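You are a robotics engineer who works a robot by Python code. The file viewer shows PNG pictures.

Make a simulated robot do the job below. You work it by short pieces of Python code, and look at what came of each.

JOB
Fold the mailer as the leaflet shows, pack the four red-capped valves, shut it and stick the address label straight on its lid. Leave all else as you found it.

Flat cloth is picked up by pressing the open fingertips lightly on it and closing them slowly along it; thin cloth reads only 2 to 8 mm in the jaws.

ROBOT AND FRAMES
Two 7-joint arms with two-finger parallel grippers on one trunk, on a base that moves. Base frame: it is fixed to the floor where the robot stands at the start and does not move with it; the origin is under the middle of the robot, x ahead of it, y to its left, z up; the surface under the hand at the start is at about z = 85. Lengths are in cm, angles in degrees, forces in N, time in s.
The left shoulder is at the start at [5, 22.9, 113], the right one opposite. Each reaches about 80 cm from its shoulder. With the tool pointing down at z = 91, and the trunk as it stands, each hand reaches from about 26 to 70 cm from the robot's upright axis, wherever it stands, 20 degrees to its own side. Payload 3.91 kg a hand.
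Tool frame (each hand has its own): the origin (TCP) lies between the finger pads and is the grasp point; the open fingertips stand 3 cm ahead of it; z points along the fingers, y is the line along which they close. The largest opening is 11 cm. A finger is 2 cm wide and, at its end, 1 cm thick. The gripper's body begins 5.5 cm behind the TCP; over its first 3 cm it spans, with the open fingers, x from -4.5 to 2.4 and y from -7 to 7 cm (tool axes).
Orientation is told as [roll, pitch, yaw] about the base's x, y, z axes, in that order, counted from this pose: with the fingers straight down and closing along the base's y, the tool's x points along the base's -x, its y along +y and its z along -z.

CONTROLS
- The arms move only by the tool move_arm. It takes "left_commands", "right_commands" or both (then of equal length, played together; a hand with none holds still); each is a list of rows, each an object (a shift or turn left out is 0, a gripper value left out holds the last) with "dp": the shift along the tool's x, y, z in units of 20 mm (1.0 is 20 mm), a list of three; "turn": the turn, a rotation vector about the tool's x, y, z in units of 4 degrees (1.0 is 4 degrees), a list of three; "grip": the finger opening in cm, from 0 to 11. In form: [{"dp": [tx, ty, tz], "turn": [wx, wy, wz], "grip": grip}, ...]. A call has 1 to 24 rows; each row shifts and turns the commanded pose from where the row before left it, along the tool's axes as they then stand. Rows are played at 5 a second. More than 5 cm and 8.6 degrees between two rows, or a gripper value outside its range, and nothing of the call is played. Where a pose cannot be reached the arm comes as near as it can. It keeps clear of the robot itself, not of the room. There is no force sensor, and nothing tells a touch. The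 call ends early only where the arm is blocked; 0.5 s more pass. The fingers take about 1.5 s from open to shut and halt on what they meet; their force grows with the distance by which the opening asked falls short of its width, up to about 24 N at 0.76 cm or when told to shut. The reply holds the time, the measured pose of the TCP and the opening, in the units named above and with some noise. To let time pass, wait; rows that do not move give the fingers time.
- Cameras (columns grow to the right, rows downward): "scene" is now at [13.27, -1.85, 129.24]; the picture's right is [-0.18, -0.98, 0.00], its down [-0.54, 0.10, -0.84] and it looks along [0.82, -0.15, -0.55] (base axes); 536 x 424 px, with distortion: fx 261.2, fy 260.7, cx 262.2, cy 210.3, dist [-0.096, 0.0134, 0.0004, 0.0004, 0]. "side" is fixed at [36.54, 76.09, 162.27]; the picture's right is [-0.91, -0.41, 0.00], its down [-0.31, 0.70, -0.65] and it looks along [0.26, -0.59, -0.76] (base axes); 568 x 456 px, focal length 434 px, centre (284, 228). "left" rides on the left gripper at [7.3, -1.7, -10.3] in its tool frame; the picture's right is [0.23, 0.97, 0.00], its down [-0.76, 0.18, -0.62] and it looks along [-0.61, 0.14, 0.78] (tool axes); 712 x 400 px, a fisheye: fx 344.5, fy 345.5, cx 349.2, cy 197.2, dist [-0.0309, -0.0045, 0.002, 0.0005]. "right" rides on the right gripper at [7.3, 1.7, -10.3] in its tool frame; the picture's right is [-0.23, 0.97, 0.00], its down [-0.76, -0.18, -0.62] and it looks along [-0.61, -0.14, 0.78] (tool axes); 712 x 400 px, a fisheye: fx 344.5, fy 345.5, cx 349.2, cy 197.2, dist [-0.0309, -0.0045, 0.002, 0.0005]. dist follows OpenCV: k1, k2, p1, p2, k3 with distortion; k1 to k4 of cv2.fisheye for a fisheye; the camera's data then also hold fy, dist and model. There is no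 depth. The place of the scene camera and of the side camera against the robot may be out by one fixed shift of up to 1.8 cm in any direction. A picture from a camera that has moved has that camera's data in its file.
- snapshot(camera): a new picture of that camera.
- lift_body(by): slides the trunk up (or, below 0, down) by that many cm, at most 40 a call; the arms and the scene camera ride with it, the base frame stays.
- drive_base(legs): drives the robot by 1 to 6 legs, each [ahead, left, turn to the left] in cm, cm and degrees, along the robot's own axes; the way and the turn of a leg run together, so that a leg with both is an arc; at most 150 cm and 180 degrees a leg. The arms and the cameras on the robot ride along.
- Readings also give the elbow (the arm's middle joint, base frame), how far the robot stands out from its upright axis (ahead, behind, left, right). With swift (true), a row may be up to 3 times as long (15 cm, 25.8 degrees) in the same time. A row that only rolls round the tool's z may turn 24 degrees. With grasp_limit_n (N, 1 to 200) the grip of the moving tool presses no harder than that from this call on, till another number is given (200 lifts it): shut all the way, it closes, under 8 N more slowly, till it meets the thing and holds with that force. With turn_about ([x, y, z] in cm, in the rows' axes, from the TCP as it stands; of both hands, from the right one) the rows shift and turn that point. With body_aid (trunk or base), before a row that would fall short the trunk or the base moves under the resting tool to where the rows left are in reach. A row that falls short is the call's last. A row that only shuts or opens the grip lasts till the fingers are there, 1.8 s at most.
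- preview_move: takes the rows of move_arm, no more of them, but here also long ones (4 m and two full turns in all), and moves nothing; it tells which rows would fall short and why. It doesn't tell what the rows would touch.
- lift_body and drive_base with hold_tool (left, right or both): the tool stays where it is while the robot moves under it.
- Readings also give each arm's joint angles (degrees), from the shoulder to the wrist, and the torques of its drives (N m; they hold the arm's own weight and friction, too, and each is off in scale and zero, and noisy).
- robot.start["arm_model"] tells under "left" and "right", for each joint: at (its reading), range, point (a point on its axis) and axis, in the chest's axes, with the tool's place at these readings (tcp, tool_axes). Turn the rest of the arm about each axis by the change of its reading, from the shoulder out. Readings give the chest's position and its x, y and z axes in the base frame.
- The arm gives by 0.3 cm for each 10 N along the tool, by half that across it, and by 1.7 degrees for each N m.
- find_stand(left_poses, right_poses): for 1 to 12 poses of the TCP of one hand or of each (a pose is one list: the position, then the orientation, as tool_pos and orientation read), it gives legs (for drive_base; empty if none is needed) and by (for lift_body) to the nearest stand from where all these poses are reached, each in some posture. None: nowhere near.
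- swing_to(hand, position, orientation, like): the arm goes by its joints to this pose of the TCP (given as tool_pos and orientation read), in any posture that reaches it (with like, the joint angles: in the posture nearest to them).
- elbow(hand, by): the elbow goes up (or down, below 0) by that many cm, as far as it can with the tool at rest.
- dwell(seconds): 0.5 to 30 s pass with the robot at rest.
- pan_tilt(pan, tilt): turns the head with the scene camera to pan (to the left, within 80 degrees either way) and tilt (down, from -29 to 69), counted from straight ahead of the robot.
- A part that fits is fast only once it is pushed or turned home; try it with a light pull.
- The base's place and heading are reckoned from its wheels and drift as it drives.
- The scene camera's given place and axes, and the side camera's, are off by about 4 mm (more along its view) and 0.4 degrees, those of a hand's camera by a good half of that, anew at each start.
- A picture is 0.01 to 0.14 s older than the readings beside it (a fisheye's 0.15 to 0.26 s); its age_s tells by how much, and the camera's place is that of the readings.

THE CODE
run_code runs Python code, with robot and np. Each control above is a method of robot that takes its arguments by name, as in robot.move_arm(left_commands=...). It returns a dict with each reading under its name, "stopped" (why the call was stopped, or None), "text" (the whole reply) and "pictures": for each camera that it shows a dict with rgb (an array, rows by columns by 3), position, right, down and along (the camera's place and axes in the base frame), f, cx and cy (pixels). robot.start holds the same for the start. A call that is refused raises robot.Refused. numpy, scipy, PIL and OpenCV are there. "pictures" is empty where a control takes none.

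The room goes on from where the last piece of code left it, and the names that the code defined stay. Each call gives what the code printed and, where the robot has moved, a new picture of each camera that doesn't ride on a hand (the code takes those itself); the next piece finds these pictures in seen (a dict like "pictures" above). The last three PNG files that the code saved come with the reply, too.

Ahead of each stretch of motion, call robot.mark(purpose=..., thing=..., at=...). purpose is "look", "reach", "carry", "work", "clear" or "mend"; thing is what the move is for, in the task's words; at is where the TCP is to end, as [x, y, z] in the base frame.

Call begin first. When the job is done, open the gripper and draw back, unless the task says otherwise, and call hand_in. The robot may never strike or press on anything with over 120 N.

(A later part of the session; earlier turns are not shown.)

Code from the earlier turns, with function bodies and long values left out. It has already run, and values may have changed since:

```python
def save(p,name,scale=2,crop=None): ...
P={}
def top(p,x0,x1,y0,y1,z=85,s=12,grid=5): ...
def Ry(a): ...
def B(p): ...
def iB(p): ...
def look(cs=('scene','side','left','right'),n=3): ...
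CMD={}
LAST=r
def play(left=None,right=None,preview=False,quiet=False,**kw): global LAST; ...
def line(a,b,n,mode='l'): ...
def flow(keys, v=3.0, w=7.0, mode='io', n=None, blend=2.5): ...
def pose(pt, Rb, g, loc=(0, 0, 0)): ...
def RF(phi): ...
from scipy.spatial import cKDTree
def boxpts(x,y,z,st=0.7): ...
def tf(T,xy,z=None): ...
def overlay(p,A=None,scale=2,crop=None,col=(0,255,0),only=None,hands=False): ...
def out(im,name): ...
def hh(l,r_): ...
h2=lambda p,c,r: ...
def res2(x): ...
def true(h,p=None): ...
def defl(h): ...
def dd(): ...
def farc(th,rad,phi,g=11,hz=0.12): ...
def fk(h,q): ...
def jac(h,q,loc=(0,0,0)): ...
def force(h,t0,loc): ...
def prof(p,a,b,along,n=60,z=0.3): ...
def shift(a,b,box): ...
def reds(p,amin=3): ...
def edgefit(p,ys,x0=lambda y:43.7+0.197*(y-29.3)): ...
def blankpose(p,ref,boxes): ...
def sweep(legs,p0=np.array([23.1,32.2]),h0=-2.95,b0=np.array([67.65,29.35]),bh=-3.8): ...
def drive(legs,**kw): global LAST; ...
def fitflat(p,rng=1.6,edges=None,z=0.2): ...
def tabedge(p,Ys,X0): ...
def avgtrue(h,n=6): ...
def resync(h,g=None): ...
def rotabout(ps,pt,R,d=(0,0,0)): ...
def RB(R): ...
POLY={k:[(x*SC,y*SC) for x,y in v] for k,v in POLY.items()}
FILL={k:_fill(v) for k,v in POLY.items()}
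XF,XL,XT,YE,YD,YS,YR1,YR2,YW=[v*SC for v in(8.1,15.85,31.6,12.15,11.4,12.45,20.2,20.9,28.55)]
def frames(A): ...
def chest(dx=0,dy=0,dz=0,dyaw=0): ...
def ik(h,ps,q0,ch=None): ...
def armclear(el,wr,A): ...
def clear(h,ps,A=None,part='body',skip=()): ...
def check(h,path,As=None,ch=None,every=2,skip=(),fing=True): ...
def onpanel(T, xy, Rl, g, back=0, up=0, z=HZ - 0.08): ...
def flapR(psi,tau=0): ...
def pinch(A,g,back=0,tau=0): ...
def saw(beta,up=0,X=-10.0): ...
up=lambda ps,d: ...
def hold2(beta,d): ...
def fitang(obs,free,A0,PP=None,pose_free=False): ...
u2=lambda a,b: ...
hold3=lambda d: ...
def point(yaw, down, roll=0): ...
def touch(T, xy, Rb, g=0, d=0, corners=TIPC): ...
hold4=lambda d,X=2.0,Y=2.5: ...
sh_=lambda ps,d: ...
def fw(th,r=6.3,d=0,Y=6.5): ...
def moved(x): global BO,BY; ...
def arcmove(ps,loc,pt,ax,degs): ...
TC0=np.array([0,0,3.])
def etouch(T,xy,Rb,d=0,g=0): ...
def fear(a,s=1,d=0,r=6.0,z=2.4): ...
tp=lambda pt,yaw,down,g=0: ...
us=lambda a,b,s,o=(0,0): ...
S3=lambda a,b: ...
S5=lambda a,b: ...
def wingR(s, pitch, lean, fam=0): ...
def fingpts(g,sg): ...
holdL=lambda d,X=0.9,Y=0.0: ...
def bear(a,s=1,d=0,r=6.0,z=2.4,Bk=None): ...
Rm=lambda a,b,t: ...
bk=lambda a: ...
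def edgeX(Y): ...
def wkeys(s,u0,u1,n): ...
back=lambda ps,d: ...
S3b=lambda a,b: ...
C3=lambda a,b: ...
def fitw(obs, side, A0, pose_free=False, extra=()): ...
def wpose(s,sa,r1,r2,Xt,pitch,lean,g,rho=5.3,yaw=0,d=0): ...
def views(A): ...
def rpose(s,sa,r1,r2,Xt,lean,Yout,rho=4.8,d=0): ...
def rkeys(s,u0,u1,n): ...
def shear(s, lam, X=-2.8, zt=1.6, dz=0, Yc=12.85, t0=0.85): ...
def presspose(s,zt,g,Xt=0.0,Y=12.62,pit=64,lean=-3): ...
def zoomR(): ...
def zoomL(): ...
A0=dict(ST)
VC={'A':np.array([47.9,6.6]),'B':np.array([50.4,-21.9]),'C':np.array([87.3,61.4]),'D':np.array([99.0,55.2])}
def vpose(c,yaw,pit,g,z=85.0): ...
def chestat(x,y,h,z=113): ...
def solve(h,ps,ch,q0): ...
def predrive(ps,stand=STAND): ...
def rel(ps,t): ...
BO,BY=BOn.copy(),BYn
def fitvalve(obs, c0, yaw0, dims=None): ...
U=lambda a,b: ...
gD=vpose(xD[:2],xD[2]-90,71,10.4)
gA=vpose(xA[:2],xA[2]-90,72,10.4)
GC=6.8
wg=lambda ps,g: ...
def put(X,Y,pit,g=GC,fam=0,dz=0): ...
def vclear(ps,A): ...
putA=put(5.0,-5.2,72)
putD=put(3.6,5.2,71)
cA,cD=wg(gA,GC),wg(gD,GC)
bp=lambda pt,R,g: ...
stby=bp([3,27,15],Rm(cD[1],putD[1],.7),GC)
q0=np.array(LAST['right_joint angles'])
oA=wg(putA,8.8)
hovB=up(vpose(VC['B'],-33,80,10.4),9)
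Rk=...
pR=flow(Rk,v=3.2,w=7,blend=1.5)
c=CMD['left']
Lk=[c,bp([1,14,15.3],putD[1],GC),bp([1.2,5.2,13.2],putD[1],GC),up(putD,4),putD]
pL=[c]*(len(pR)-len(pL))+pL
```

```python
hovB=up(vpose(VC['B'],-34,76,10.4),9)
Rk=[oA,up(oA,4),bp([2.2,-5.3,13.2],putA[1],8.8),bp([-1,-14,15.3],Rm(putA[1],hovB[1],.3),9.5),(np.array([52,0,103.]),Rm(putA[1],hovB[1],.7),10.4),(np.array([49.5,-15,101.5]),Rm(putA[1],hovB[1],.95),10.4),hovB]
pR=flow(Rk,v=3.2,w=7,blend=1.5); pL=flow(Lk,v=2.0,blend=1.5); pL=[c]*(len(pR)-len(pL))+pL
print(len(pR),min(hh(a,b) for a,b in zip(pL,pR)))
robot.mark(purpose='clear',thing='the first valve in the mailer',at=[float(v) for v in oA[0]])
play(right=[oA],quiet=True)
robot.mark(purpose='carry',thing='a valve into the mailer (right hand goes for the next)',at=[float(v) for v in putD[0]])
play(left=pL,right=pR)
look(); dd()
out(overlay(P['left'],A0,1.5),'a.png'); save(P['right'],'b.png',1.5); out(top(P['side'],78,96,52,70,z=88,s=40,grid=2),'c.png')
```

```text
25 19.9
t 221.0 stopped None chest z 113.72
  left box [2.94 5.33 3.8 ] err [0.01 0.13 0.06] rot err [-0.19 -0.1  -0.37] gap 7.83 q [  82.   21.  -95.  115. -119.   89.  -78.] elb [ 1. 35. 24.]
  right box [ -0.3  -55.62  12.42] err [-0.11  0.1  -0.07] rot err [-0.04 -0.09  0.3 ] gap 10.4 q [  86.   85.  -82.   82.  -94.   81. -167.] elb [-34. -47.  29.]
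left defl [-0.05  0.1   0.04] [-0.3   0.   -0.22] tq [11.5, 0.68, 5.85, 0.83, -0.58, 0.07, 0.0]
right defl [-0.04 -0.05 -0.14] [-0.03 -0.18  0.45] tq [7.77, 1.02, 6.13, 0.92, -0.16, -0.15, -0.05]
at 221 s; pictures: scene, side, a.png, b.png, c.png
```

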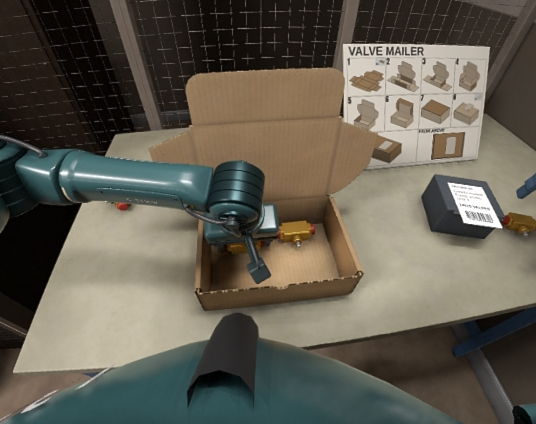

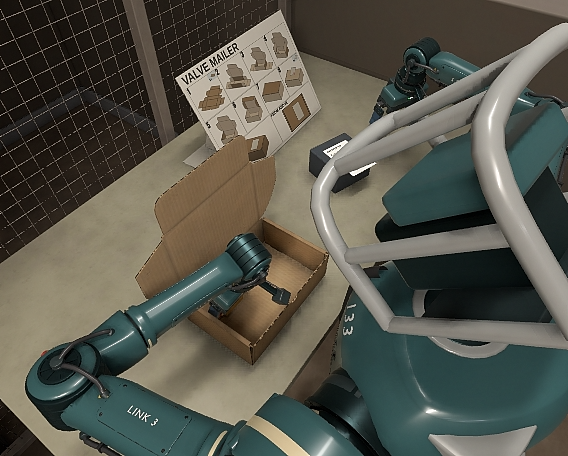

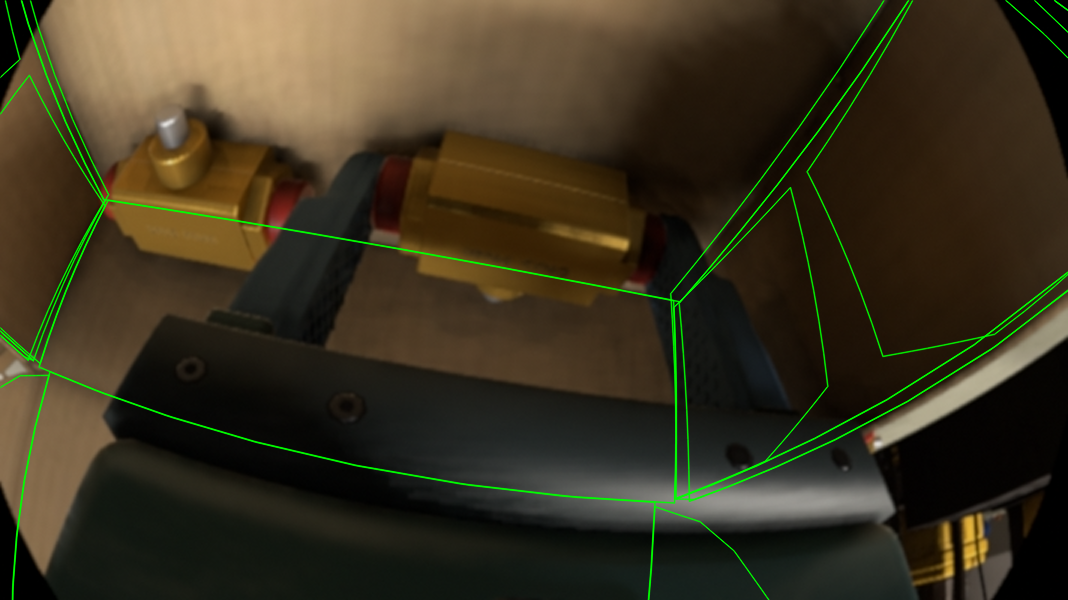

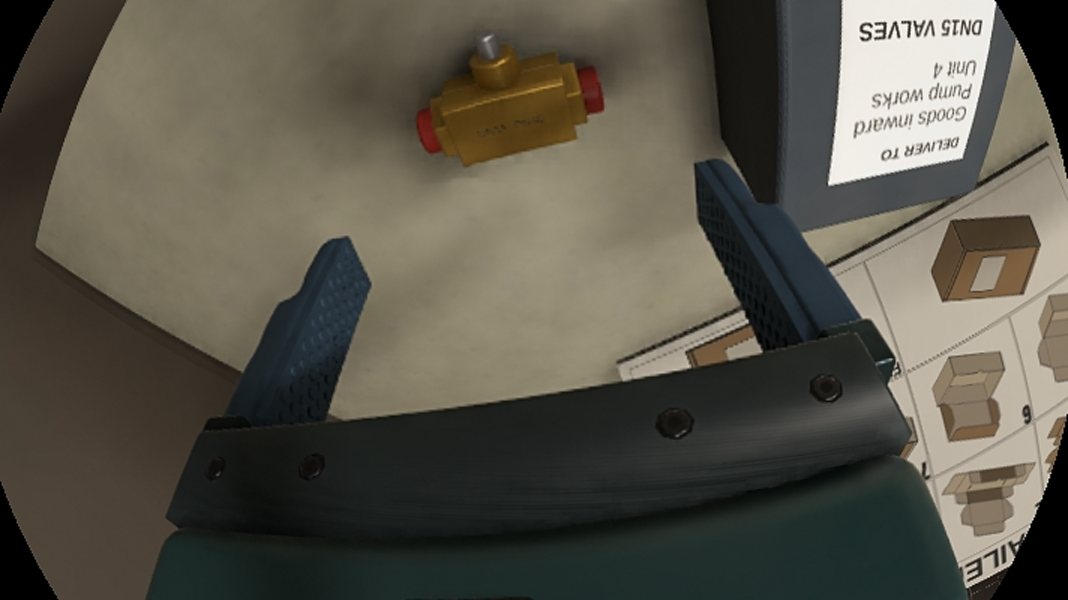

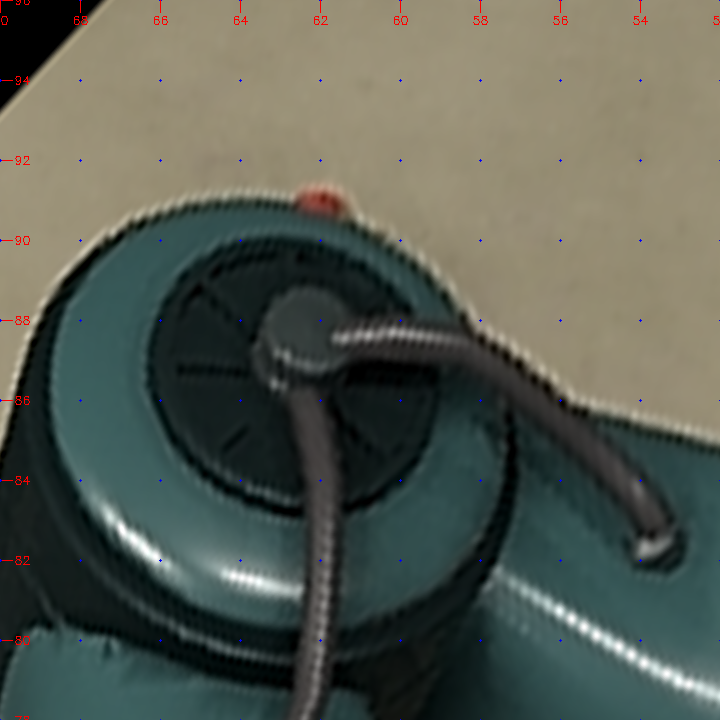

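```python
PB={c:P[c] for c in P}
DIM=(5.0,3.0,8.15)
xB=fitvalve([('right',(1,-1,1),U(577,139)),('right',(-1,-1,1),U(463,165)),('right',(-1,1,0),U(441,87)),('right',(1,1,0),U(557,53)),('right',('c',-1),U(417,131)),('right',('c',1),U(604,90))],VC['B'],58,DIM)
gB=vpose(xB[:2],xB[2]-90-1,76,10.4)
oD=wg(putD,8.8); hovC=up(vpose(VC['C']+[0.2,0.2],98,84,10.4),8)
Lk=[oD,up(oD,4),bp([1.0,5.3,13.2],putD[1],8.8),bp([-1,16,15.3],Rm(putD[1],hovC[1],.12),9.4),bp([2,30,14.5],Rm(putD[1],hovC[1],.4),10.4),bp([12,35,13],Rm(putD[1],hovC[1],.75),10.4),hovC]
pL=flow(Lk,v=3.2,w=7,blend=2)
pR=flow([CMD['right'],up(gB,4),gB],v=1.5,blend=1.5); cB=wg(gB,GC); pR+=[gB]+line(gB,cB,4,'l')+[cB]
print(len(pL),len(pR)); check('left',pL,A0,every=2)
r=play(left=pL,right=pR,preview=True)
```

```text
[ 51.18 -22.92  56.19] res [-0.1  3.  -0.5  2.2  2.6 -6.2 -0.7 -1.   1.7 -0.1 -0.9 -0.3]
26 15
0 [2.9 5.2 4.4] body r2L 1.1 tab 8.9 | fing r2L 0.7 tab 1.3 | arm 6.5 q [  83.   20.  -95.  114. -118.   90.  -78.] e0.0 el [ 0. 35. 25.]
2 [2.8 5.2 7.2] body r2L 3.7 tab 11.6 | fing r2L 0.7 tab 4.1 | arm 7.1 q [  85.   21.  -92.  115. -114.   92.  -79.] e0.0 el [ 1. 35. 26.]
4 [ 1.5  5.3 11.6] body lid 5.5 tab 16.1 | fing r2L 1.3 tab 8.5 | arm 9.0 q [  89.   20.  -88.  118. -108.   97.  -77.] e0.0 el [ 1. 35. 28.]
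6 [ 0.2  9.6 14.1] body lid 6.5 tab 18.4 | fing r1L 3.2 tab 10.8 | arm 11.3 q [  91.   28.  -84.  125. -103.  100.  -72.] e0.0 el [-0. 39. 30.]
8 [-0.8 15.6 15.1] body lid 6.7 tab 19.5 | fing r2L 4.2 tab 11.8 | arm 13.5 q [  92.   39.  -82.  133. -100.  102.  -68.] e0.0 el [-3. 44. 30.]
10 [ 0.2 21.5 15. ] body dL 4.5 tab 19.3 | fing dL 4.8 tab 11.6 | arm 14.0 q [ 91.  51. -80. 135. -98. 102. -66.] e0.0 el [-6. 50. 29.]
12 [ 1.5 27.5 14.6] body dL 5.8 tab 19.0 | fing dL 5.2 tab 11.2 | arm 14.6 q [ 90.  63. -80. 134. -98. 101. -65.] e0.0 el [-11.  54.  29.]
14 [ 4.  31.  14.2] body dL 6.3 tab 18.6 | fing dL 7.0 tab 10.7 | arm 13.7 q [ 89.  66. -80. 127. -98. 101. -62.] e0.0 el [-12.  55.  29.]
16 [ 7.5 32.8 13.7] body dL 4.5 tab 18.2 | fing dL 10.1 tab 10.2 | arm 12.6 q [ 88.  64. -81. 118. -98. 101. -57.] e0.0 el [-12.  55.  28.]
18 [11.  34.5 13.1] body dL 3.5 tab 17.9 | fing dL 14.4 tab 9.7 | arm 12.9 q [ 87.  62. -81. 107. -98. 101. -51.] e0.0 el [-11.  54.  28.]
20 [15.  34.3 12.5] body dL 6.6 tab 17.4 | fing dL 13.9 tab 9.2 | arm 13.3 q [ 87.  56. -81.  94. -98. 101. -44.] e0.0 el [-8. 51. 28.]
22 [18.1 33.6 11.9] body dL 10.6 tab 17.0 | fing dL 12.3 tab 8.8 | arm 14.1 q [ 87.  49. -81.  83. -98. 101. -39.] e0.0 el [-6. 49. 28.]
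24 [20.  33.1 11.6] body dL 10.6 tab 16.8 | fing dL 11.9 tab 8.5 | arm 14.5 q [ 87.  46. -81.  76. -98. 101. -36.] e0.0 el [-5. 47. 28.]
25 [20.5 33.  11.5] body dL 10.7 tab 16.8 | fing dL 11.9 tab 8.5 | arm 14.6 q [ 87.  45. -81.  74. -98. 100. -35.] e0.0 el [-4. 47. 28.]
every row is in reach
at 221 s; pictures: scene, side
```

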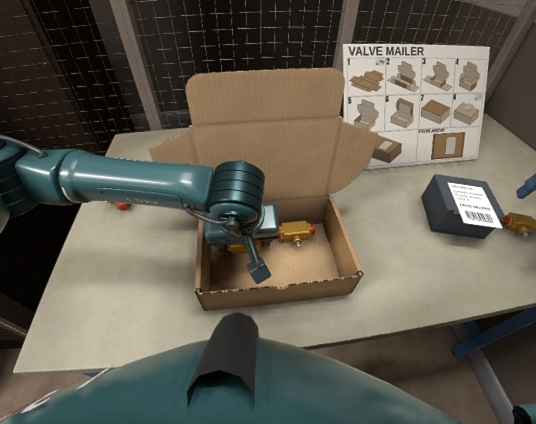

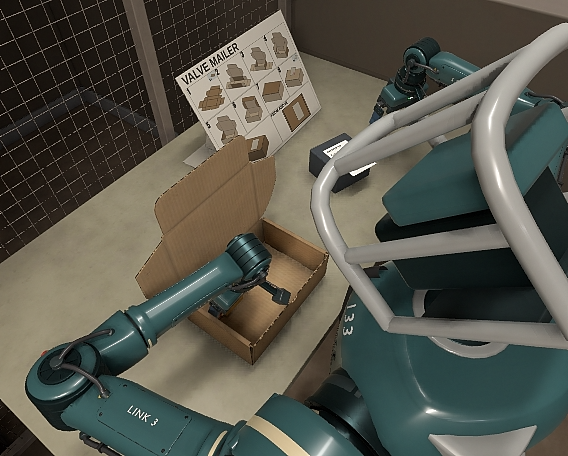

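```python
robot.mark(purpose='clear',thing='the second valve in the mailer',at=[float(v) for v in oD[0]])
play(left=[oD],quiet=True)
pR=flow([CMD['right'],up(gB,4),gB],n=17,blend=1.5); pR+=[gB]+line(gB,cB,5,'l')+[cB]
robot.mark(purpose='reach',thing='the last two red-capped valves',at=[float(v) for v in gB[0]])
play(left=pL,right=pR)
look()
save(P['left'],'a.png',1.5); save(P['right'],'b.png',1.5); save(P['scene'],'c.png',4,(180,180,380,325))
```

```text
t 227.6 stopped None chest z 113.24
  left box [20.48 32.82 11.67] err [-0.03 -0.18  0.13] rot err [ 0.35 -0.09  0.08] gap 10.35 q [ 88.  45. -82.  75. -97. 101. -35.] elb [-4. 47. 28.]
  right box [  0.52 -56.49   3.52] err [-0.26  0.07  0.03] rot err [0.04 0.09 0.11] gap 7.84 q [  77.   82.  -86.   78.  -93.   67. -166.] elb [-32. -47.  27.]
at 228 s; pictures: scene, side, a.png, b.png, c.png
```

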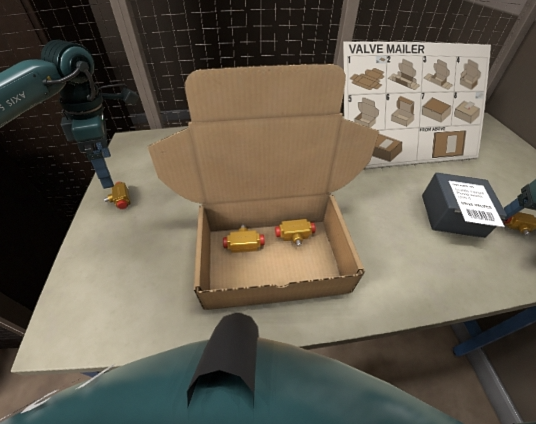

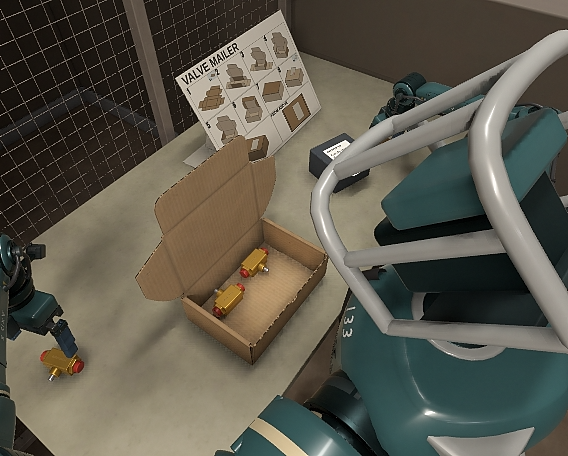

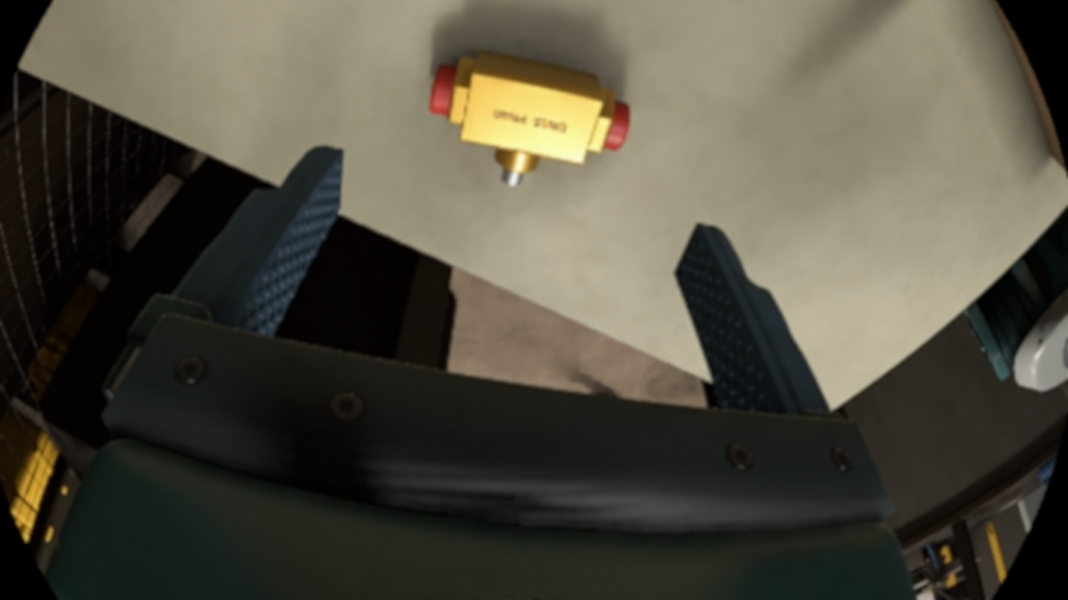

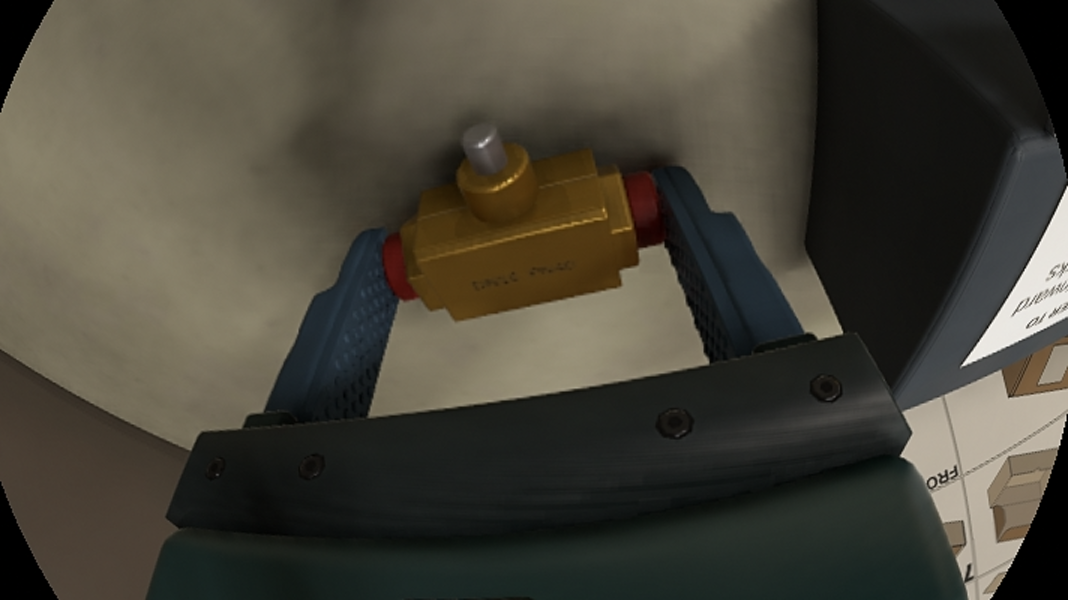

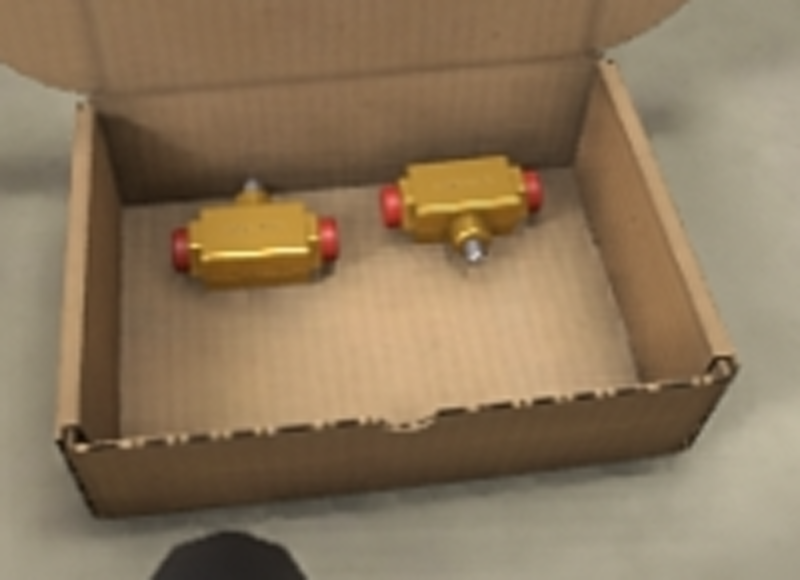

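```python
xC=fitvalve([('left',(1,1,1),U(461,140)),('left',(-1,1,1),U(584,162)),('left',(1,-1,0),U(478,52)),('left',(-1,-1,0),U(598,75)),('left',('c',1),U(430,90)),('left',('c',-1),U(629,127))],VC['C'],9,DIM)
gC=vpose(xC[:2],xC[2]+90,84,10.4); cC=wg(gC,GC)
putB=put(-1.05,-5.2,76); putC=put(-2.4,5.2,84)
Rk=[cB,up(cB,8),(np.array([49.5,-18,101.]),Rm(cB[1],putB[1],.05),GC),(np.array([50,-2,102.]),Rm(cB[1],putB[1],.4),GC),bp([-2,-14,15.3],Rm(cB[1],putB[1],.85),GC),bp([-1.8,-5.2,13.4],putB[1],GC),up(putB,4),putB]
pR=flow(Rk,v=3.0,w=7,blend=1.5)
pL=flow([CMD['left'],up(gC,3),gC],n=8,blend=1.0)+[gC]+line(gC,cC,5,'l')+[cC]*2
print(len(pR),len(pL),min(vclear(k,A0) for k in pR)); check('right',pR,A0,every=3)
r=play(left=pL,right=pR,preview=True)
robot.mark(purpose='carry',thing='the third valve into the mailer (left hand takes the fourth)',at=[float(v) for v in putB[0]])
play(left=pL,right=pR)
look(); dd()
save(P['left'],'a.png',1.5); out(overlay(P['right'],A0,1.5),'b.png')
```

```text
[87.19 61.5   9.87] res [-0.6  2.9  0.5  3.2  0.8 -1.2 -0.6 -1.3  0.8 -0.2 -0.9 -0.3]
30 16 1.6
0 [  0.8 -56.6   4.1] body dR 32.4 tab 8.9 | fing dR 34.2 tab 1.0 | arm 34.3 q [  77.   81.  -85.   77.  -93.   68. -167.] e0.0 el [-32. -47.  27.]
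3 [  0.8 -56.6   8.4] body dR 32.4 tab 13.1 | fing dR 33.7 tab 5.2 | arm 34.7 q [  81.   82.  -83.   78.  -94.   75. -167.] e0.0 el [-32. -47.  28.]
6 [ -0.7 -53.6  14.6] body dR 30.4 tab 19.4 | fing dR 31.4 tab 11.5 | arm 34.1 q [  88.   86.  -79.   87.  -95.   86. -163.] e0.0 el [-34. -47.  28.]
9 [ -2.5 -45.6  16.4] body dR 23.7 tab 21.2 | fing dR 24.5 tab 13.3 | arm 29.3 q [  89.   89.  -77.  105.  -94.   89. -152.] e0.0 el [-36. -47.  29.]
12 [ -3.9 -37.   16.9] body dR 16.5 tab 21.7 | fing dR 17.7 tab 13.8 | arm 24.7 q [  90.   87.  -76.  120.  -92.   92. -140.] e0.0 el [-35. -47.  29.]
15 [ -3.3 -28.3  16.4] body dR 10.2 tab 21.1 | fing dR 11.7 tab 13.2 | arm 19.9 q [  90.   78.  -76.  128.  -93.   93. -126.] e0.0 el [-30. -47.  29.]
18 [ -2.5 -19.6  15.7] body dR 8.7 tab 20.5 | fing sR 5.2 tab 12.6 | arm 15.6 q [  91.   63.  -78.  131.  -94.   94. -113.] e0.0 el [-22. -44.  29.]
21 [ -1.9 -10.9  14.6] body lid 8.4 tab 19.4 | fing sR 3.9 tab 11.5 | arm 12.9 q [  91.   46.  -80.  130.  -97.   95. -101.] e0.0 el [-15. -39.  29.]
24 [-1.7 -5.2 10.8] body r2R 7.6 tab 15.6 | fing r2R 2.3 tab 7.7 | arm 12.3 q [  87.   34.  -85.  127. -104.   93.  -95.] e0.0 el [-10. -35.  27.]
27 [-1.5 -5.2  5.4] body r2R 2.3 tab 10.2 | fing r2R 1.7 tab 2.3 | arm 11.2 q [  81.   34.  -90.  126. -113.   89.  -95.] e0.0 el [-11. -35.  24.]
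29 [-1.5 -5.2  3.8] body r2R 0.9 tab 8.5 | fing base 0.4 tab 0.6 | arm 9.8 q [  80.   34.  -92.  125. -115.   87.  -95.] e0.0 el [-11. -35.  23.]
every row is in reach
t 234.4 stopped None chest z 113.0
  left box [20.24 32.64  3.52] err [ 0.02 -0.2  -0.02] rot err [0.   0.   0.03] gap 7.83 q [  80.   45.  -84.   74. -100.   92.  -33.] elb [-4. 47. 24.]
  right box [-1.54 -5.18  3.83] err [0.   0.02 0.04] rot err [0.1  0.3  0.12] gap 7.84 q [  76.   34.  -88.  126. -116.   91.  -96.] elb [-11. -35.  22.]
left defl [ 0.04 -0.11 -0.21] [-0.06  0.12  0.18] tq [12.79, 1.31, 5.43, 0.09, -0.25, -0.06, -0.1]
right defl [0.   0.05 0.11] [0.1  0.13 0.29] tq [12.64, -0.03, 6.56, 1.52, -0.46, -0.01, -0.14]
at 234 s; pictures: scene, side, a.png, b.png
```

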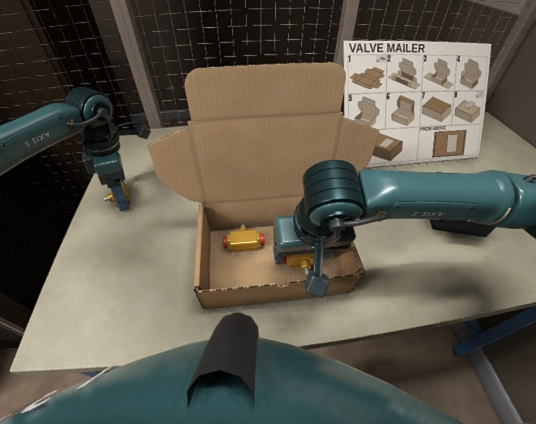

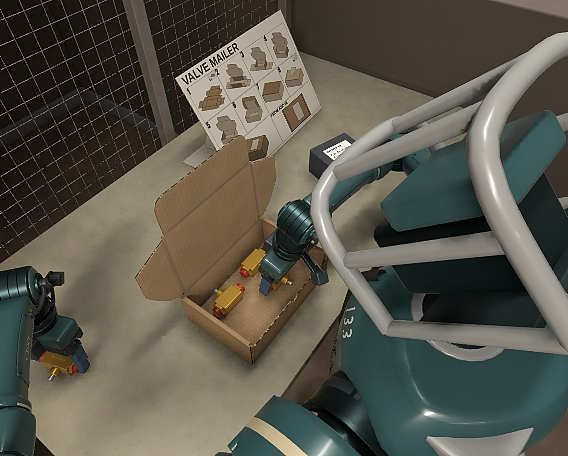

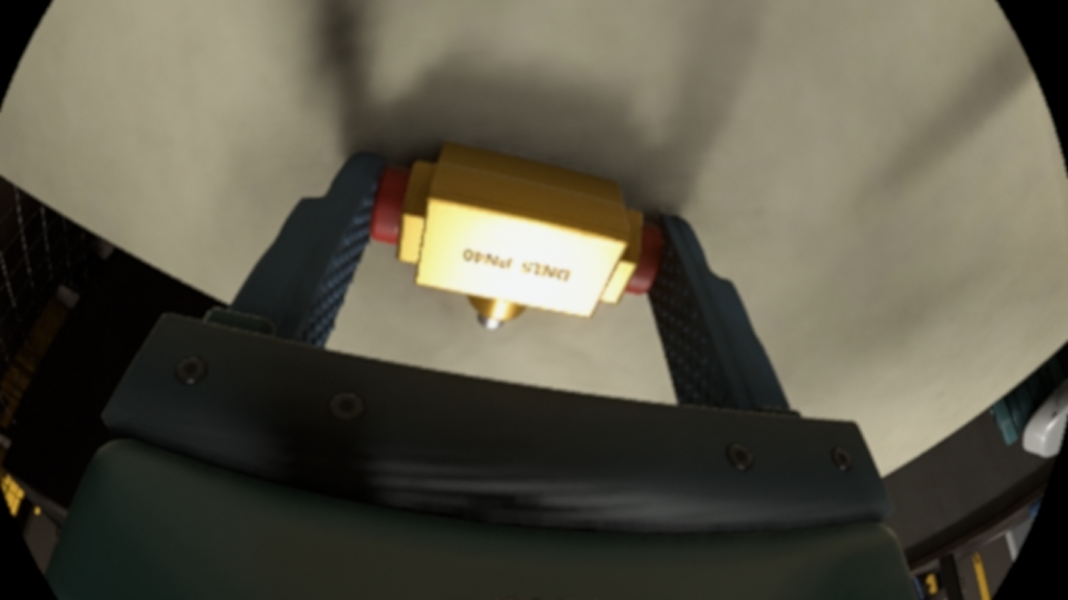

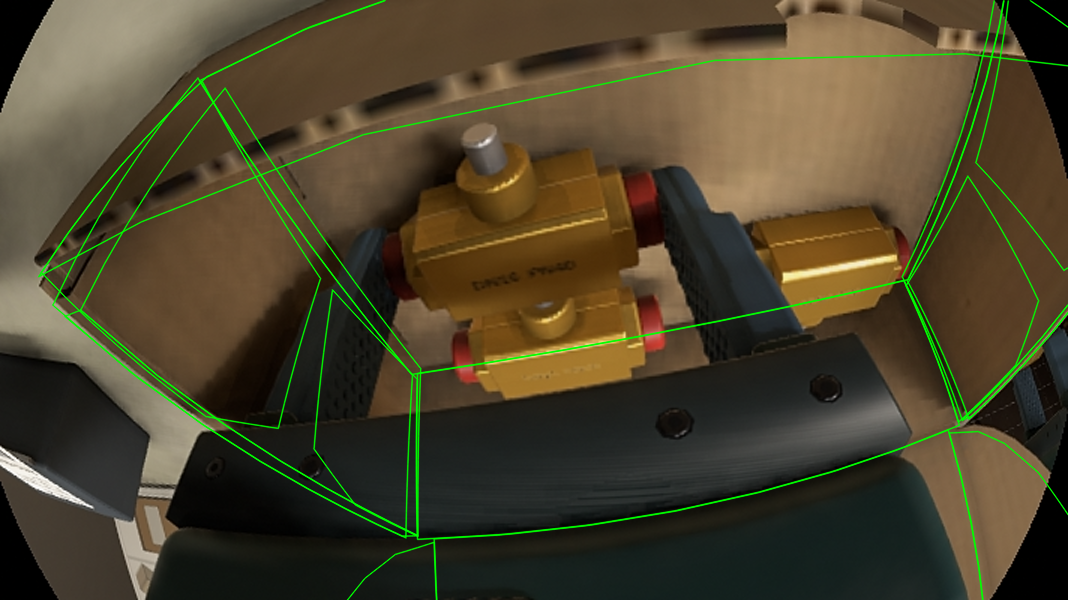

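```python
print(LAST['trunk travel left (down, up)'])
def lidR(A): return frames(A)['lid'][:3,:3]@Ry(-90).T   # tilt of the lid against upright
def fpinch(A,s,g,bk=0,psi=30,h=9.5,r=4.2):
    k='dL' if s>0 else 'dR'; T=frames(A)[k]; Rb=lidR(A)@point(-s*90,psi)
    return back(pose(tf(T,[[XL+h,s*(YD+r),0.1]])[0],Rb,g,TC0),bk)
def dflap(a,s,A,d=0,h=7.8,r=5.2):
    k='dL' if s>0 else 'dR'; yaw=-s*np.interp(a,[0,30,140],[84,80,48])
    return etouch(frames({**A,k:a})[k],(XL+h,s*(YD+r)),point(yaw,np.interp(a,[0,140],[28,30])),d)
def tuckp(t,A,Rb,rho=5.0,Y=4.5,d=0): return etouch(frames({**A,'tuck':t})['tuck'],(XT+rho,Y),Rb,d)
print(lidR(A0).round(2))
def seq(h,items,q=None):
    q=np.array(LAST[h+'_joint angles']) if q is None else q
    for nm,ps,A,skip in items:
        q,e,el,wr=solve(h,ps,chest(),q)
        print(nm,iB(ps[0]).round(1),'body',clear(h,ps,A,'body'),'| f',clear(h,ps,A,'fing',skip),'arm',armclear(el,wr,A),q.round(0),'e%.1f'%e,el.round(0))
seq('right',[('pinch',fpinch(A0,-1,0),A0,('dR',))]+[('dR%d'%a,dflap(a,-1,A0),dict(A0,dR=a,tuck=100,dL=95),('dR',)) for a in (0,45,90,120,142)])
it=[('dL%d'%a,dflap(a,1,A0),dict(A0,dL=a),('dL',)) for a in (0,45,90,120,142)]
for t,yaw,dn in [(0,-85,45),(45,-75,50),(100,-60,55)]: it.append(('t%d'%t,tuckp(t,A0,point(yaw,dn)),dict(A0,dL=95,tuck=t),('tuck',)))
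for l,yaw,dn in [(25,-55,50),(50,-50,40),(68,-50,30)]: it.append(('l%d'%l,tuckp(100,dict(A0,lid=l),point(yaw,dn),4.0),dict(A0,dL=95,dR=95,tuck=100,lid=l),('tuck',)))
seq('left',it)
```

```text
[-35.2, 15.1]
[[ 1.    0.    0.07]
 [ 0.    1.    0.  ]
 [-0.07  0.    1.  ]]
pinch [  9.7 -18.3  19. ] body dR 4.5 tab 17.4 | f lid 3.7 tab 16.5 arm 13.7 [ 71.  52. -60.  80. -47.  84. -67.] e0.0 [-18. -42.  22.]
dR0 [ 10.3 -19.4  17.1] body dR 4.6 tab 15.7 | f lid 4.6 tab 14.8 arm 14.1 [ 66.  56. -58.  84. -47.  75. -70.] e0.0 [-20. -43.  21.]
dR45 [  6.  -18.7  17.4] body dR 5.7 tab 16.1 | f lid 4.7 tab 15.1 arm 15.1 [ 62.  67. -58. 102. -48.  62. -61.] e0.0 [-26. -45.  23.]
dR90 [  3.  -14.9  17.6] body dR 6.7 tab 16.4 | f lid 4.3 tab 15.3 arm 16.1 [ 63.  75. -61. 121. -62.  42. -38.] e0.0 [-29. -46.  24.]
dR120 [  3.  -11.7  17.6] body tuck 5.2 tab 16.5 | f lid 3.9 tab 15.3 arm 14.1 [ 67.  72. -66. 129. -87.  36.  -9.] e0.0 [-28. -46.  24.]
dR142 [ 3.8 -9.9 17.6] body tuck 3.3 tab 16.4 | f lid 2.8 tab 15.2 arm 12.2 [  68.   68.  -67.  132. -105.   38.   12.] e0.0 [-26. -45.  24.]
dL0 [10.3 19.4 17.1] body dL 4.6 tab 15.7 | f lid 4.6 tab 14.8 arm 14.1 [ 61.  67. -59. 108. -54.  52. -53.] e0.0 [-14.  56.  22.]
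dL45 [ 6.  18.7 17.4] body dL 5.7 tab 16.1 | f lid 4.7 tab 15.1 arm 15.1 [ 61.  75. -61. 124. -64.  40. -36.] e0.0 [-18.  58.  24.]
dL90 [ 3.  14.9 17.6] body dL 6.7 tab 16.4 | f lid 4.3 tab 15.3 arm 16.1 [  65.   73.  -66.  139. -107.   36.   14.] e0.0 [-16.  57.  24.]
dL120 [ 3.  11.7 17.6] body dL 7.1 tab 16.5 | f lid 3.9 tab 15.3 arm 16.5 [  64.   62.  -64.  142. -130.   50.   40.] e0.0 [-12.  54.  22.]
dL142 [ 3.8  9.9 17.6] body dL 6.4 tab 16.4 | f lid 2.8 tab 15.2 arm 16.1 [  64.   54.  -65.  142. -139.   60.   49.] e0.0 [-9. 51. 20.]
t0 [11.4  6.6 30.9] body tuck 3.4 tab 31.6 | f lid 4.2 tab 28.1 arm 12.7 [ 90.  36. -60.  95. -74.  77. -16.] e0.0 [-2. 43. 29.]
t45 [ 7.4  6.4 31. ] body tuck 4.6 tab 32.3 | f lid 4.3 tab 28.0 arm 14.1 [ 95.  37. -63. 106. -80.  78.   4.] e0.0 [-2. 44. 31.]
t100 [ 4.1  6.  26.7] body tuck 6.0 tab 28.6 | f lid 3.9 tab 23.6 arm 15.8 [ 97.  37. -69. 118. -90.  79.  30.] e0.0 [-2. 44. 32.]
l25 [-1.8  6.1 24. ] body lid 5.5 tab 25.3 | f lid 2.7 tab 21.1 arm 15.7 [  96.   39.  -70.  135. -101.   77.   50.] e0.0 [-3. 45. 31.]
l50 [-7.1  6.3 18.3] body lid 4.2 tab 18.4 | f lid 2.7 tab 15.6 arm 12.6 [ 137.   27. -120.  144. -126.   43.   96.] e4.0 [-8. 40. 48.]
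l68 [-9.2  6.5 13.1] body lid 3.2 tab 11.9 | f lid 2.4 tab 10.7 arm 6.6 [  70.   34.  -92.  144. -164.   73.   72.] e7.2 [-3. 42. 19.]
at 234 s; pictures: none, as the robot has not moved
```

```python
S2=B([-48,4,0]); STAND2=(float(S2[0]),float(S2[1]),-11.2); x0,y0,h0=LAST['robot x, y, heading']; ch2=chestat(*STAND2,z=113.5); print(STAND2)
def seq(h,items,q=None,ch=None):
    q=np.array(LAST[h+'_joint angles']) if q is None else q
    for nm,ps,A,skip in items:
        q,e,el,wr=solve(h,ps,ch or chest(),q)
        print(nm,iB(ps[0]).round(1),'body',clear(h,ps,A,'body'),'| f',clear(h,ps,A,'fing',skip),'arm',armclear(el,wr,A),q.round(0),'e%.1f'%e,el.round(0))
seq('right',[('pinch',fpinch(A0,-1,0),A0,('dR',))]+[('dR%d'%a,dflap(a,-1,A0),dict(A0,dR=a,tuck=100,dL=95),('dR',)) for a in (0,90,142)],ch=ch2)
it=[('dL%d'%a,dflap(a,1,A0),dict(A0,dL=a),('dL',)) for a in (0,90,142)]
for t,yaw,dn in [(0,-80,42),(45,-75,50),(100,-65,55)]: it.append(('t%d'%t,tuckp(t,A0,point(yaw,dn)),dict(A0,dL=95,tuck=t),('tuck',)))
for l,yaw,dn in [(25,-60,50),(50,-55,40),(68,-55,30)]: it.append(('l%d'%l,tuckp(100,dict(A0,lid=l),point(yaw,dn),4.0),dict(A0,dL=95,dR=95,tuck=100,lid=l),('tuck',)))
seq('left',it,ch=ch2)
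oB=wg(putB,8.8)
parkR=predrive(tp([2,-26,17],80,42,3.0),STAND2); parkL=predrive(tp([3,27,16],-80,40,0.0),STAND2); print(iB(parkR[0]),iB(parkL[0]))
Rk=[oB,up(oB,4),bp([-1.8,-5.3,13.0],putB[1],8.8),bp([0,-15,16],Rm(putB[1],parkR[1],.3),7),bp([4,-26,18],Rm(putB[1],parkR[1],.7),4.5),parkR]
pR=flow(Rk,v=3.0,w=7,blend=1.5)
Lk=[cC,up(cC,6),bp([12,35,13],Rm(cC[1],putC[1],.25),GC),bp([2,30,15.3],Rm(cC[1],putC[1],.6),GC),bp([-2.5,16,15.3],Rm(cC[1],putC[1],.9),GC),bp([-2.6,5.2,13.4],putC[1],GC),up(putC,4),putC]
pL=flow(Lk,v=3.0,w=7,blend=1.5)
print(len(pL),len(pR),min(hh(a,pR[min(i,len(pR)-1)]) for i,a in enumerate(pL)),min(vclear(k,A0) for k in pL))
check('left',pL,A0,every=3); check('right',pR,A0,every=3)
```

```text
(14.691089948118695, 46.24706947995542, -11.2)
pinch [  9.7 -18.3  19. ] body dR 4.5 tab 17.4 | f lid 3.7 tab 16.5 arm 13.7 [ 76.  41. -60.  55. -51.  90. -73.] e0.0 [-19. -38.  24.]
dR0 [ 10.3 -19.4  17.1] body dR 4.6 tab 15.7 | f lid 4.6 tab 14.8 arm 14.1 [ 71.  45. -58.  61. -51.  80. -74.] e0.0 [-21. -39.  22.]
dR90 [  3.  -14.9  17.6] body dR 6.7 tab 16.4 | f lid 4.3 tab 15.3 arm 16.1 [ 65.  65. -62. 106. -66.  44. -38.] e0.0 [-30. -46.  23.]
dR142 [ 3.8 -9.9 17.6] body tuck 3.3 tab 16.4 | f lid 2.8 tab 15.2 arm 12.2 [  71.   60.  -70.  115. -104.   37.    8.] e0.0 [-27. -45.  24.]
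dL0 [10.3 19.4 17.1] body dL 4.6 tab 15.7 | f lid 4.6 tab 14.8 arm 14.1 [ 68.  40. -56.  70. -58.  72. -65.] e0.0 [-19.  46.  20.]
dL90 [ 3.  14.9 17.6] body dL 6.7 tab 16.4 | f lid 4.3 tab 15.3 arm 16.1 [ 67.  55. -64. 110. -85.  41. -17.] e0.0 [-25.  51.  22.]
dL142 [ 3.8  9.9 17.6] body dL 6.4 tab 16.4 | f lid 2.8 tab 15.2 arm 16.1 [  69.   46.  -68.  115. -122.   45.   25.] e0.0 [-21.  48.  21.]
t0 [11.2  6.7 30.8] body tuck 3.2 tab 31.1 | f lid 4.2 tab 28.0 arm 12.6 [ 93.  21. -63.  62. -72.  77. -36.] e0.0 [-13.  36.  31.]
t45 [ 7.4  6.4 31. ] body tuck 4.6 tab 32.3 | f lid 4.3 tab 28.0 arm 14.1 [ 96.  24. -67.  75. -76.  79. -21.] e0.0 [-14.  38.  32.]
t100 [ 4.2  6.1 26.7] body tuck 5.9 tab 28.6 | f lid 3.9 tab 23.6 arm 15.8 [ 95.  28. -72.  90. -84.  75.  -2.] e0.0 [-15.  40.  32.]
l25 [-1.7  6.2 24.1] body lid 5.1 tab 25.4 | f lid 2.8 tab 21.1 arm 15.6 [ 92.  36. -73. 111. -93.  68.  16.] e0.0 [-17.  44.  30.]
l50 [-7.   6.4 18.4] body lid 3.7 tab 18.5 | f lid 2.5 tab 15.7 arm 14.1 [  81.   45.  -76.  131. -117.   57.   36.] e0.0 [-20.  48.  25.]
l68 [-9.   6.6 13.1] body lid 2.8 tab 11.9 | f lid 2.3 tab 10.7 arm 13.0 [  66.   50.  -79.  137. -143.   46.   43.] e0.0 [-23.  50.  20.]
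[  8.29 -30.66  19.01] [15.68 26.33 17.93]
29 25 26.7 2.0
0 [20.2 32.8  4.2] body dL 10.8 tab 9.4 | fing dL 14.1 tab 1.1 | arm 12.2 q [ 81.  45. -84.  74. -99.  93. -33.] e0.0 el [-4. 47. 24.]
3 [20.2 32.9  8.5] body dL 10.6 tab 13.7 | fing dL 13.0 tab 5.4 | arm 13.3 q [ 85.  45. -83.  75. -98.  98. -33.] e0.0 el [-4. 47. 26.]
6 [15.5 34.1 11.5] body dL 7.7 tab 16.8 | fing dL 13.6 tab 8.4 | arm 13.4 q [ 87.  54. -82.  91. -96. 101. -42.] e0.0 el [-8. 51. 27.]
9 [ 9.7 33.9 13.5] body dL 3.8 tab 18.7 | fing dL 13.3 tab 10.4 | arm 13.5 q [ 89.  63. -80. 107. -93. 102. -55.] e0.0 el [-11.  54.  28.]
12 [ 4.4 31.2 14.7] body dL 7.1 tab 20.0 | fing dL 8.8 tab 11.7 | arm 13.9 q [ 90.  65. -78. 121. -90. 102. -65.] e0.0 el [-12.  55.  28.]
15 [ 0.5 25.5 15.3] body dL 4.9 tab 20.5 | fing dL 6.2 tab 12.2 | arm 14.0 q [ 91.  59. -77. 129. -87. 102. -70.] e0.0 el [-9. 53. 29.]
18 [-2.1 17.1 15.3] body dL 6.7 tab 20.5 | fing sL 4.2 tab 12.2 | arm 12.0 q [ 92.  43. -78. 130. -86. 101. -73.] e0.0 el [-4. 46. 29.]
21 [-2.6  8.5 14. ] body lid 8.0 tab 19.2 | fing r2L 2.9 tab 10.9 | arm 10.0 q [ 91.  26. -81. 122. -90.  99. -75.] e0.0 el [ 0. 38. 29.]
24 [-2.6  5.2  8.8] body r2L 6.1 tab 14.1 | fing r2L 1.7 tab 5.8 | arm 8.0 q [ 86.  20. -87. 118. -98.  95. -76.] e0.0 el [ 1. 35. 26.]
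27 [-2.6  5.2  4.5] body r2L 1.8 tab 9.7 | fing base 1.2 tab 1.4 | arm 7.1 q [  82.   20.  -91.  117. -104.   91.  -76.] e0.0 el [ 1. 35. 24.]
28 [-2.6  5.2  3.8] body r2L 1.2 tab 9.1 | fing base 0.6 tab 0.8 | arm 7.0 q [  81.   20.  -92.  117. -105.   91.  -77.] e0.0 el [ 0. 35. 23.]
0 [-1.5 -5.2  4.5] body r2R 1.4 tab 9.2 | fing r2R 0.7 tab 1.3 | arm 9.8 q [  77.   34.  -87.  126. -116.   91.  -96.] e0.0 el [-11. -35.  22.]
3 [-1.6 -5.2  9.3] body r2R 6.0 tab 14.0 | fing r2R 0.8 tab 6.1 | arm 12.2 q [  82.   34.  -82.  127. -108.   95.  -96.] e0.0 el [-11. -35.  24.]
6 [-1.2 -8.3 13.9] body lid 6.7 tab 18.4 | fing r1R 2.4 tab 10.4 | arm 11.0 q [ 84.  41. -74. 125. -96.  97. -94.] e0.0 el [-13. -38.  26.]
9 [ -0.2 -13.9  15.6] body lid 3.9 tab 19.8 | fing sR 5.2 tab 11.8 | arm 10.4 q [ 82.  52. -68. 120. -85.  94. -92.] e0.0 el [-18. -42.  26.]
12 [  1.4 -18.8  16.7] body dR 2.4 tab 19.3 | fing dR 4.1 tab 12.6 | arm 13.5 q [ 80.  60. -65. 112. -76.  91. -89.] e0.0 el [-21. -44.  26.]
15 [  3.1 -23.5  17.6] body dR 6.0 tab 19.0 | fing dR 3.8 tab 13.6 | arm 16.6 q [ 78.  65. -63. 102. -68.  90. -85.] e0.0 el [-24. -45.  26.]
18 [  5.2 -27.3  18.3] body dR 10.7 tab 18.9 | fing dR 6.0 tab 14.8 | arm 20.4 q [ 76.  67. -62.  92. -61.  87. -78.] e0.0 el [-25. -45.  26.]
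21 [  7.3 -29.6  18.8] body dR 14.0 tab 19.1 | fing dR 8.6 tab 15.8 | arm 23.0 q [ 75.  67. -62.  85. -56.  84. -69.] e0.0 el [-25. -45.  25.]
24 [  8.3 -30.7  19. ] body dR 15.0 tab 19.3 | fing dR 9.1 tab 16.3 | arm 24.2 q [ 74.  67. -62.  82. -54.  83. -65.] e0.0 el [-25. -45.  25.]
at 234 s; pictures: none, as the robot has not moved
```

```python
Rk=[oB,up(oB,4),bp([-1.8,-5.3,13.0],putB[1],8.8),bp([-1.3,-15,16],Rm(putB[1],parkR[1],.3),7),bp([3,-26,18],Rm(putB[1],parkR[1],.7),4.5),parkR]
pR=flow(Rk,v=3.0,w=7,blend=1.5)
r=play(left=pL,right=pR,preview=True)
robot.mark(purpose='clear',thing='the third valve in the mailer',at=[float(v) for v in oB[0]])
play(right=[oB],quiet=True)
robot.mark(purpose='carry',thing='the fourth valve into the mailer',at=[float(v) for v in putC[0]])
play(left=pL,right=pR)
look(); dd()
out(overlay(P['left'],A0,1.5),'a.png'); out(overlay(P['right'],A0,1.5),'b.png')
```

```text
every row is in reach
t 241.5 stopped None chest z 113.09
  left box [-2.68  5.2   3.89] err [-0.07 -0.    0.05] rot err [-0.1   0.   -0.31] gap 7.83 q [  82.   20.  -92.  117. -105.   90.  -76.] elb [ 1. 35. 24.]
  right box [  8.13 -30.88  19.26] err [-0.16 -0.21  0.25] rot err [-0.19  0.06 -0.2 ] gap 3.02 q [ 75.  68. -62.  83. -54.  82. -65.] elb [-25. -46.  25.]
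left defl [-0.11  0.07 -0.  ] [-0.21  0.1  -0.19] tq [11.69, 0.76, 6.83, 1.21, -0.27, -0.09, -0.12]
right defl [-0.12 -0.21 -0.03] [-0.35 -0.11 -0.19] tq [11.17, 1.91, 6.16, 1.21, 0.63, -0.29, -0.16]
at 242 s; pictures: scene, side, a.png, b.png
```

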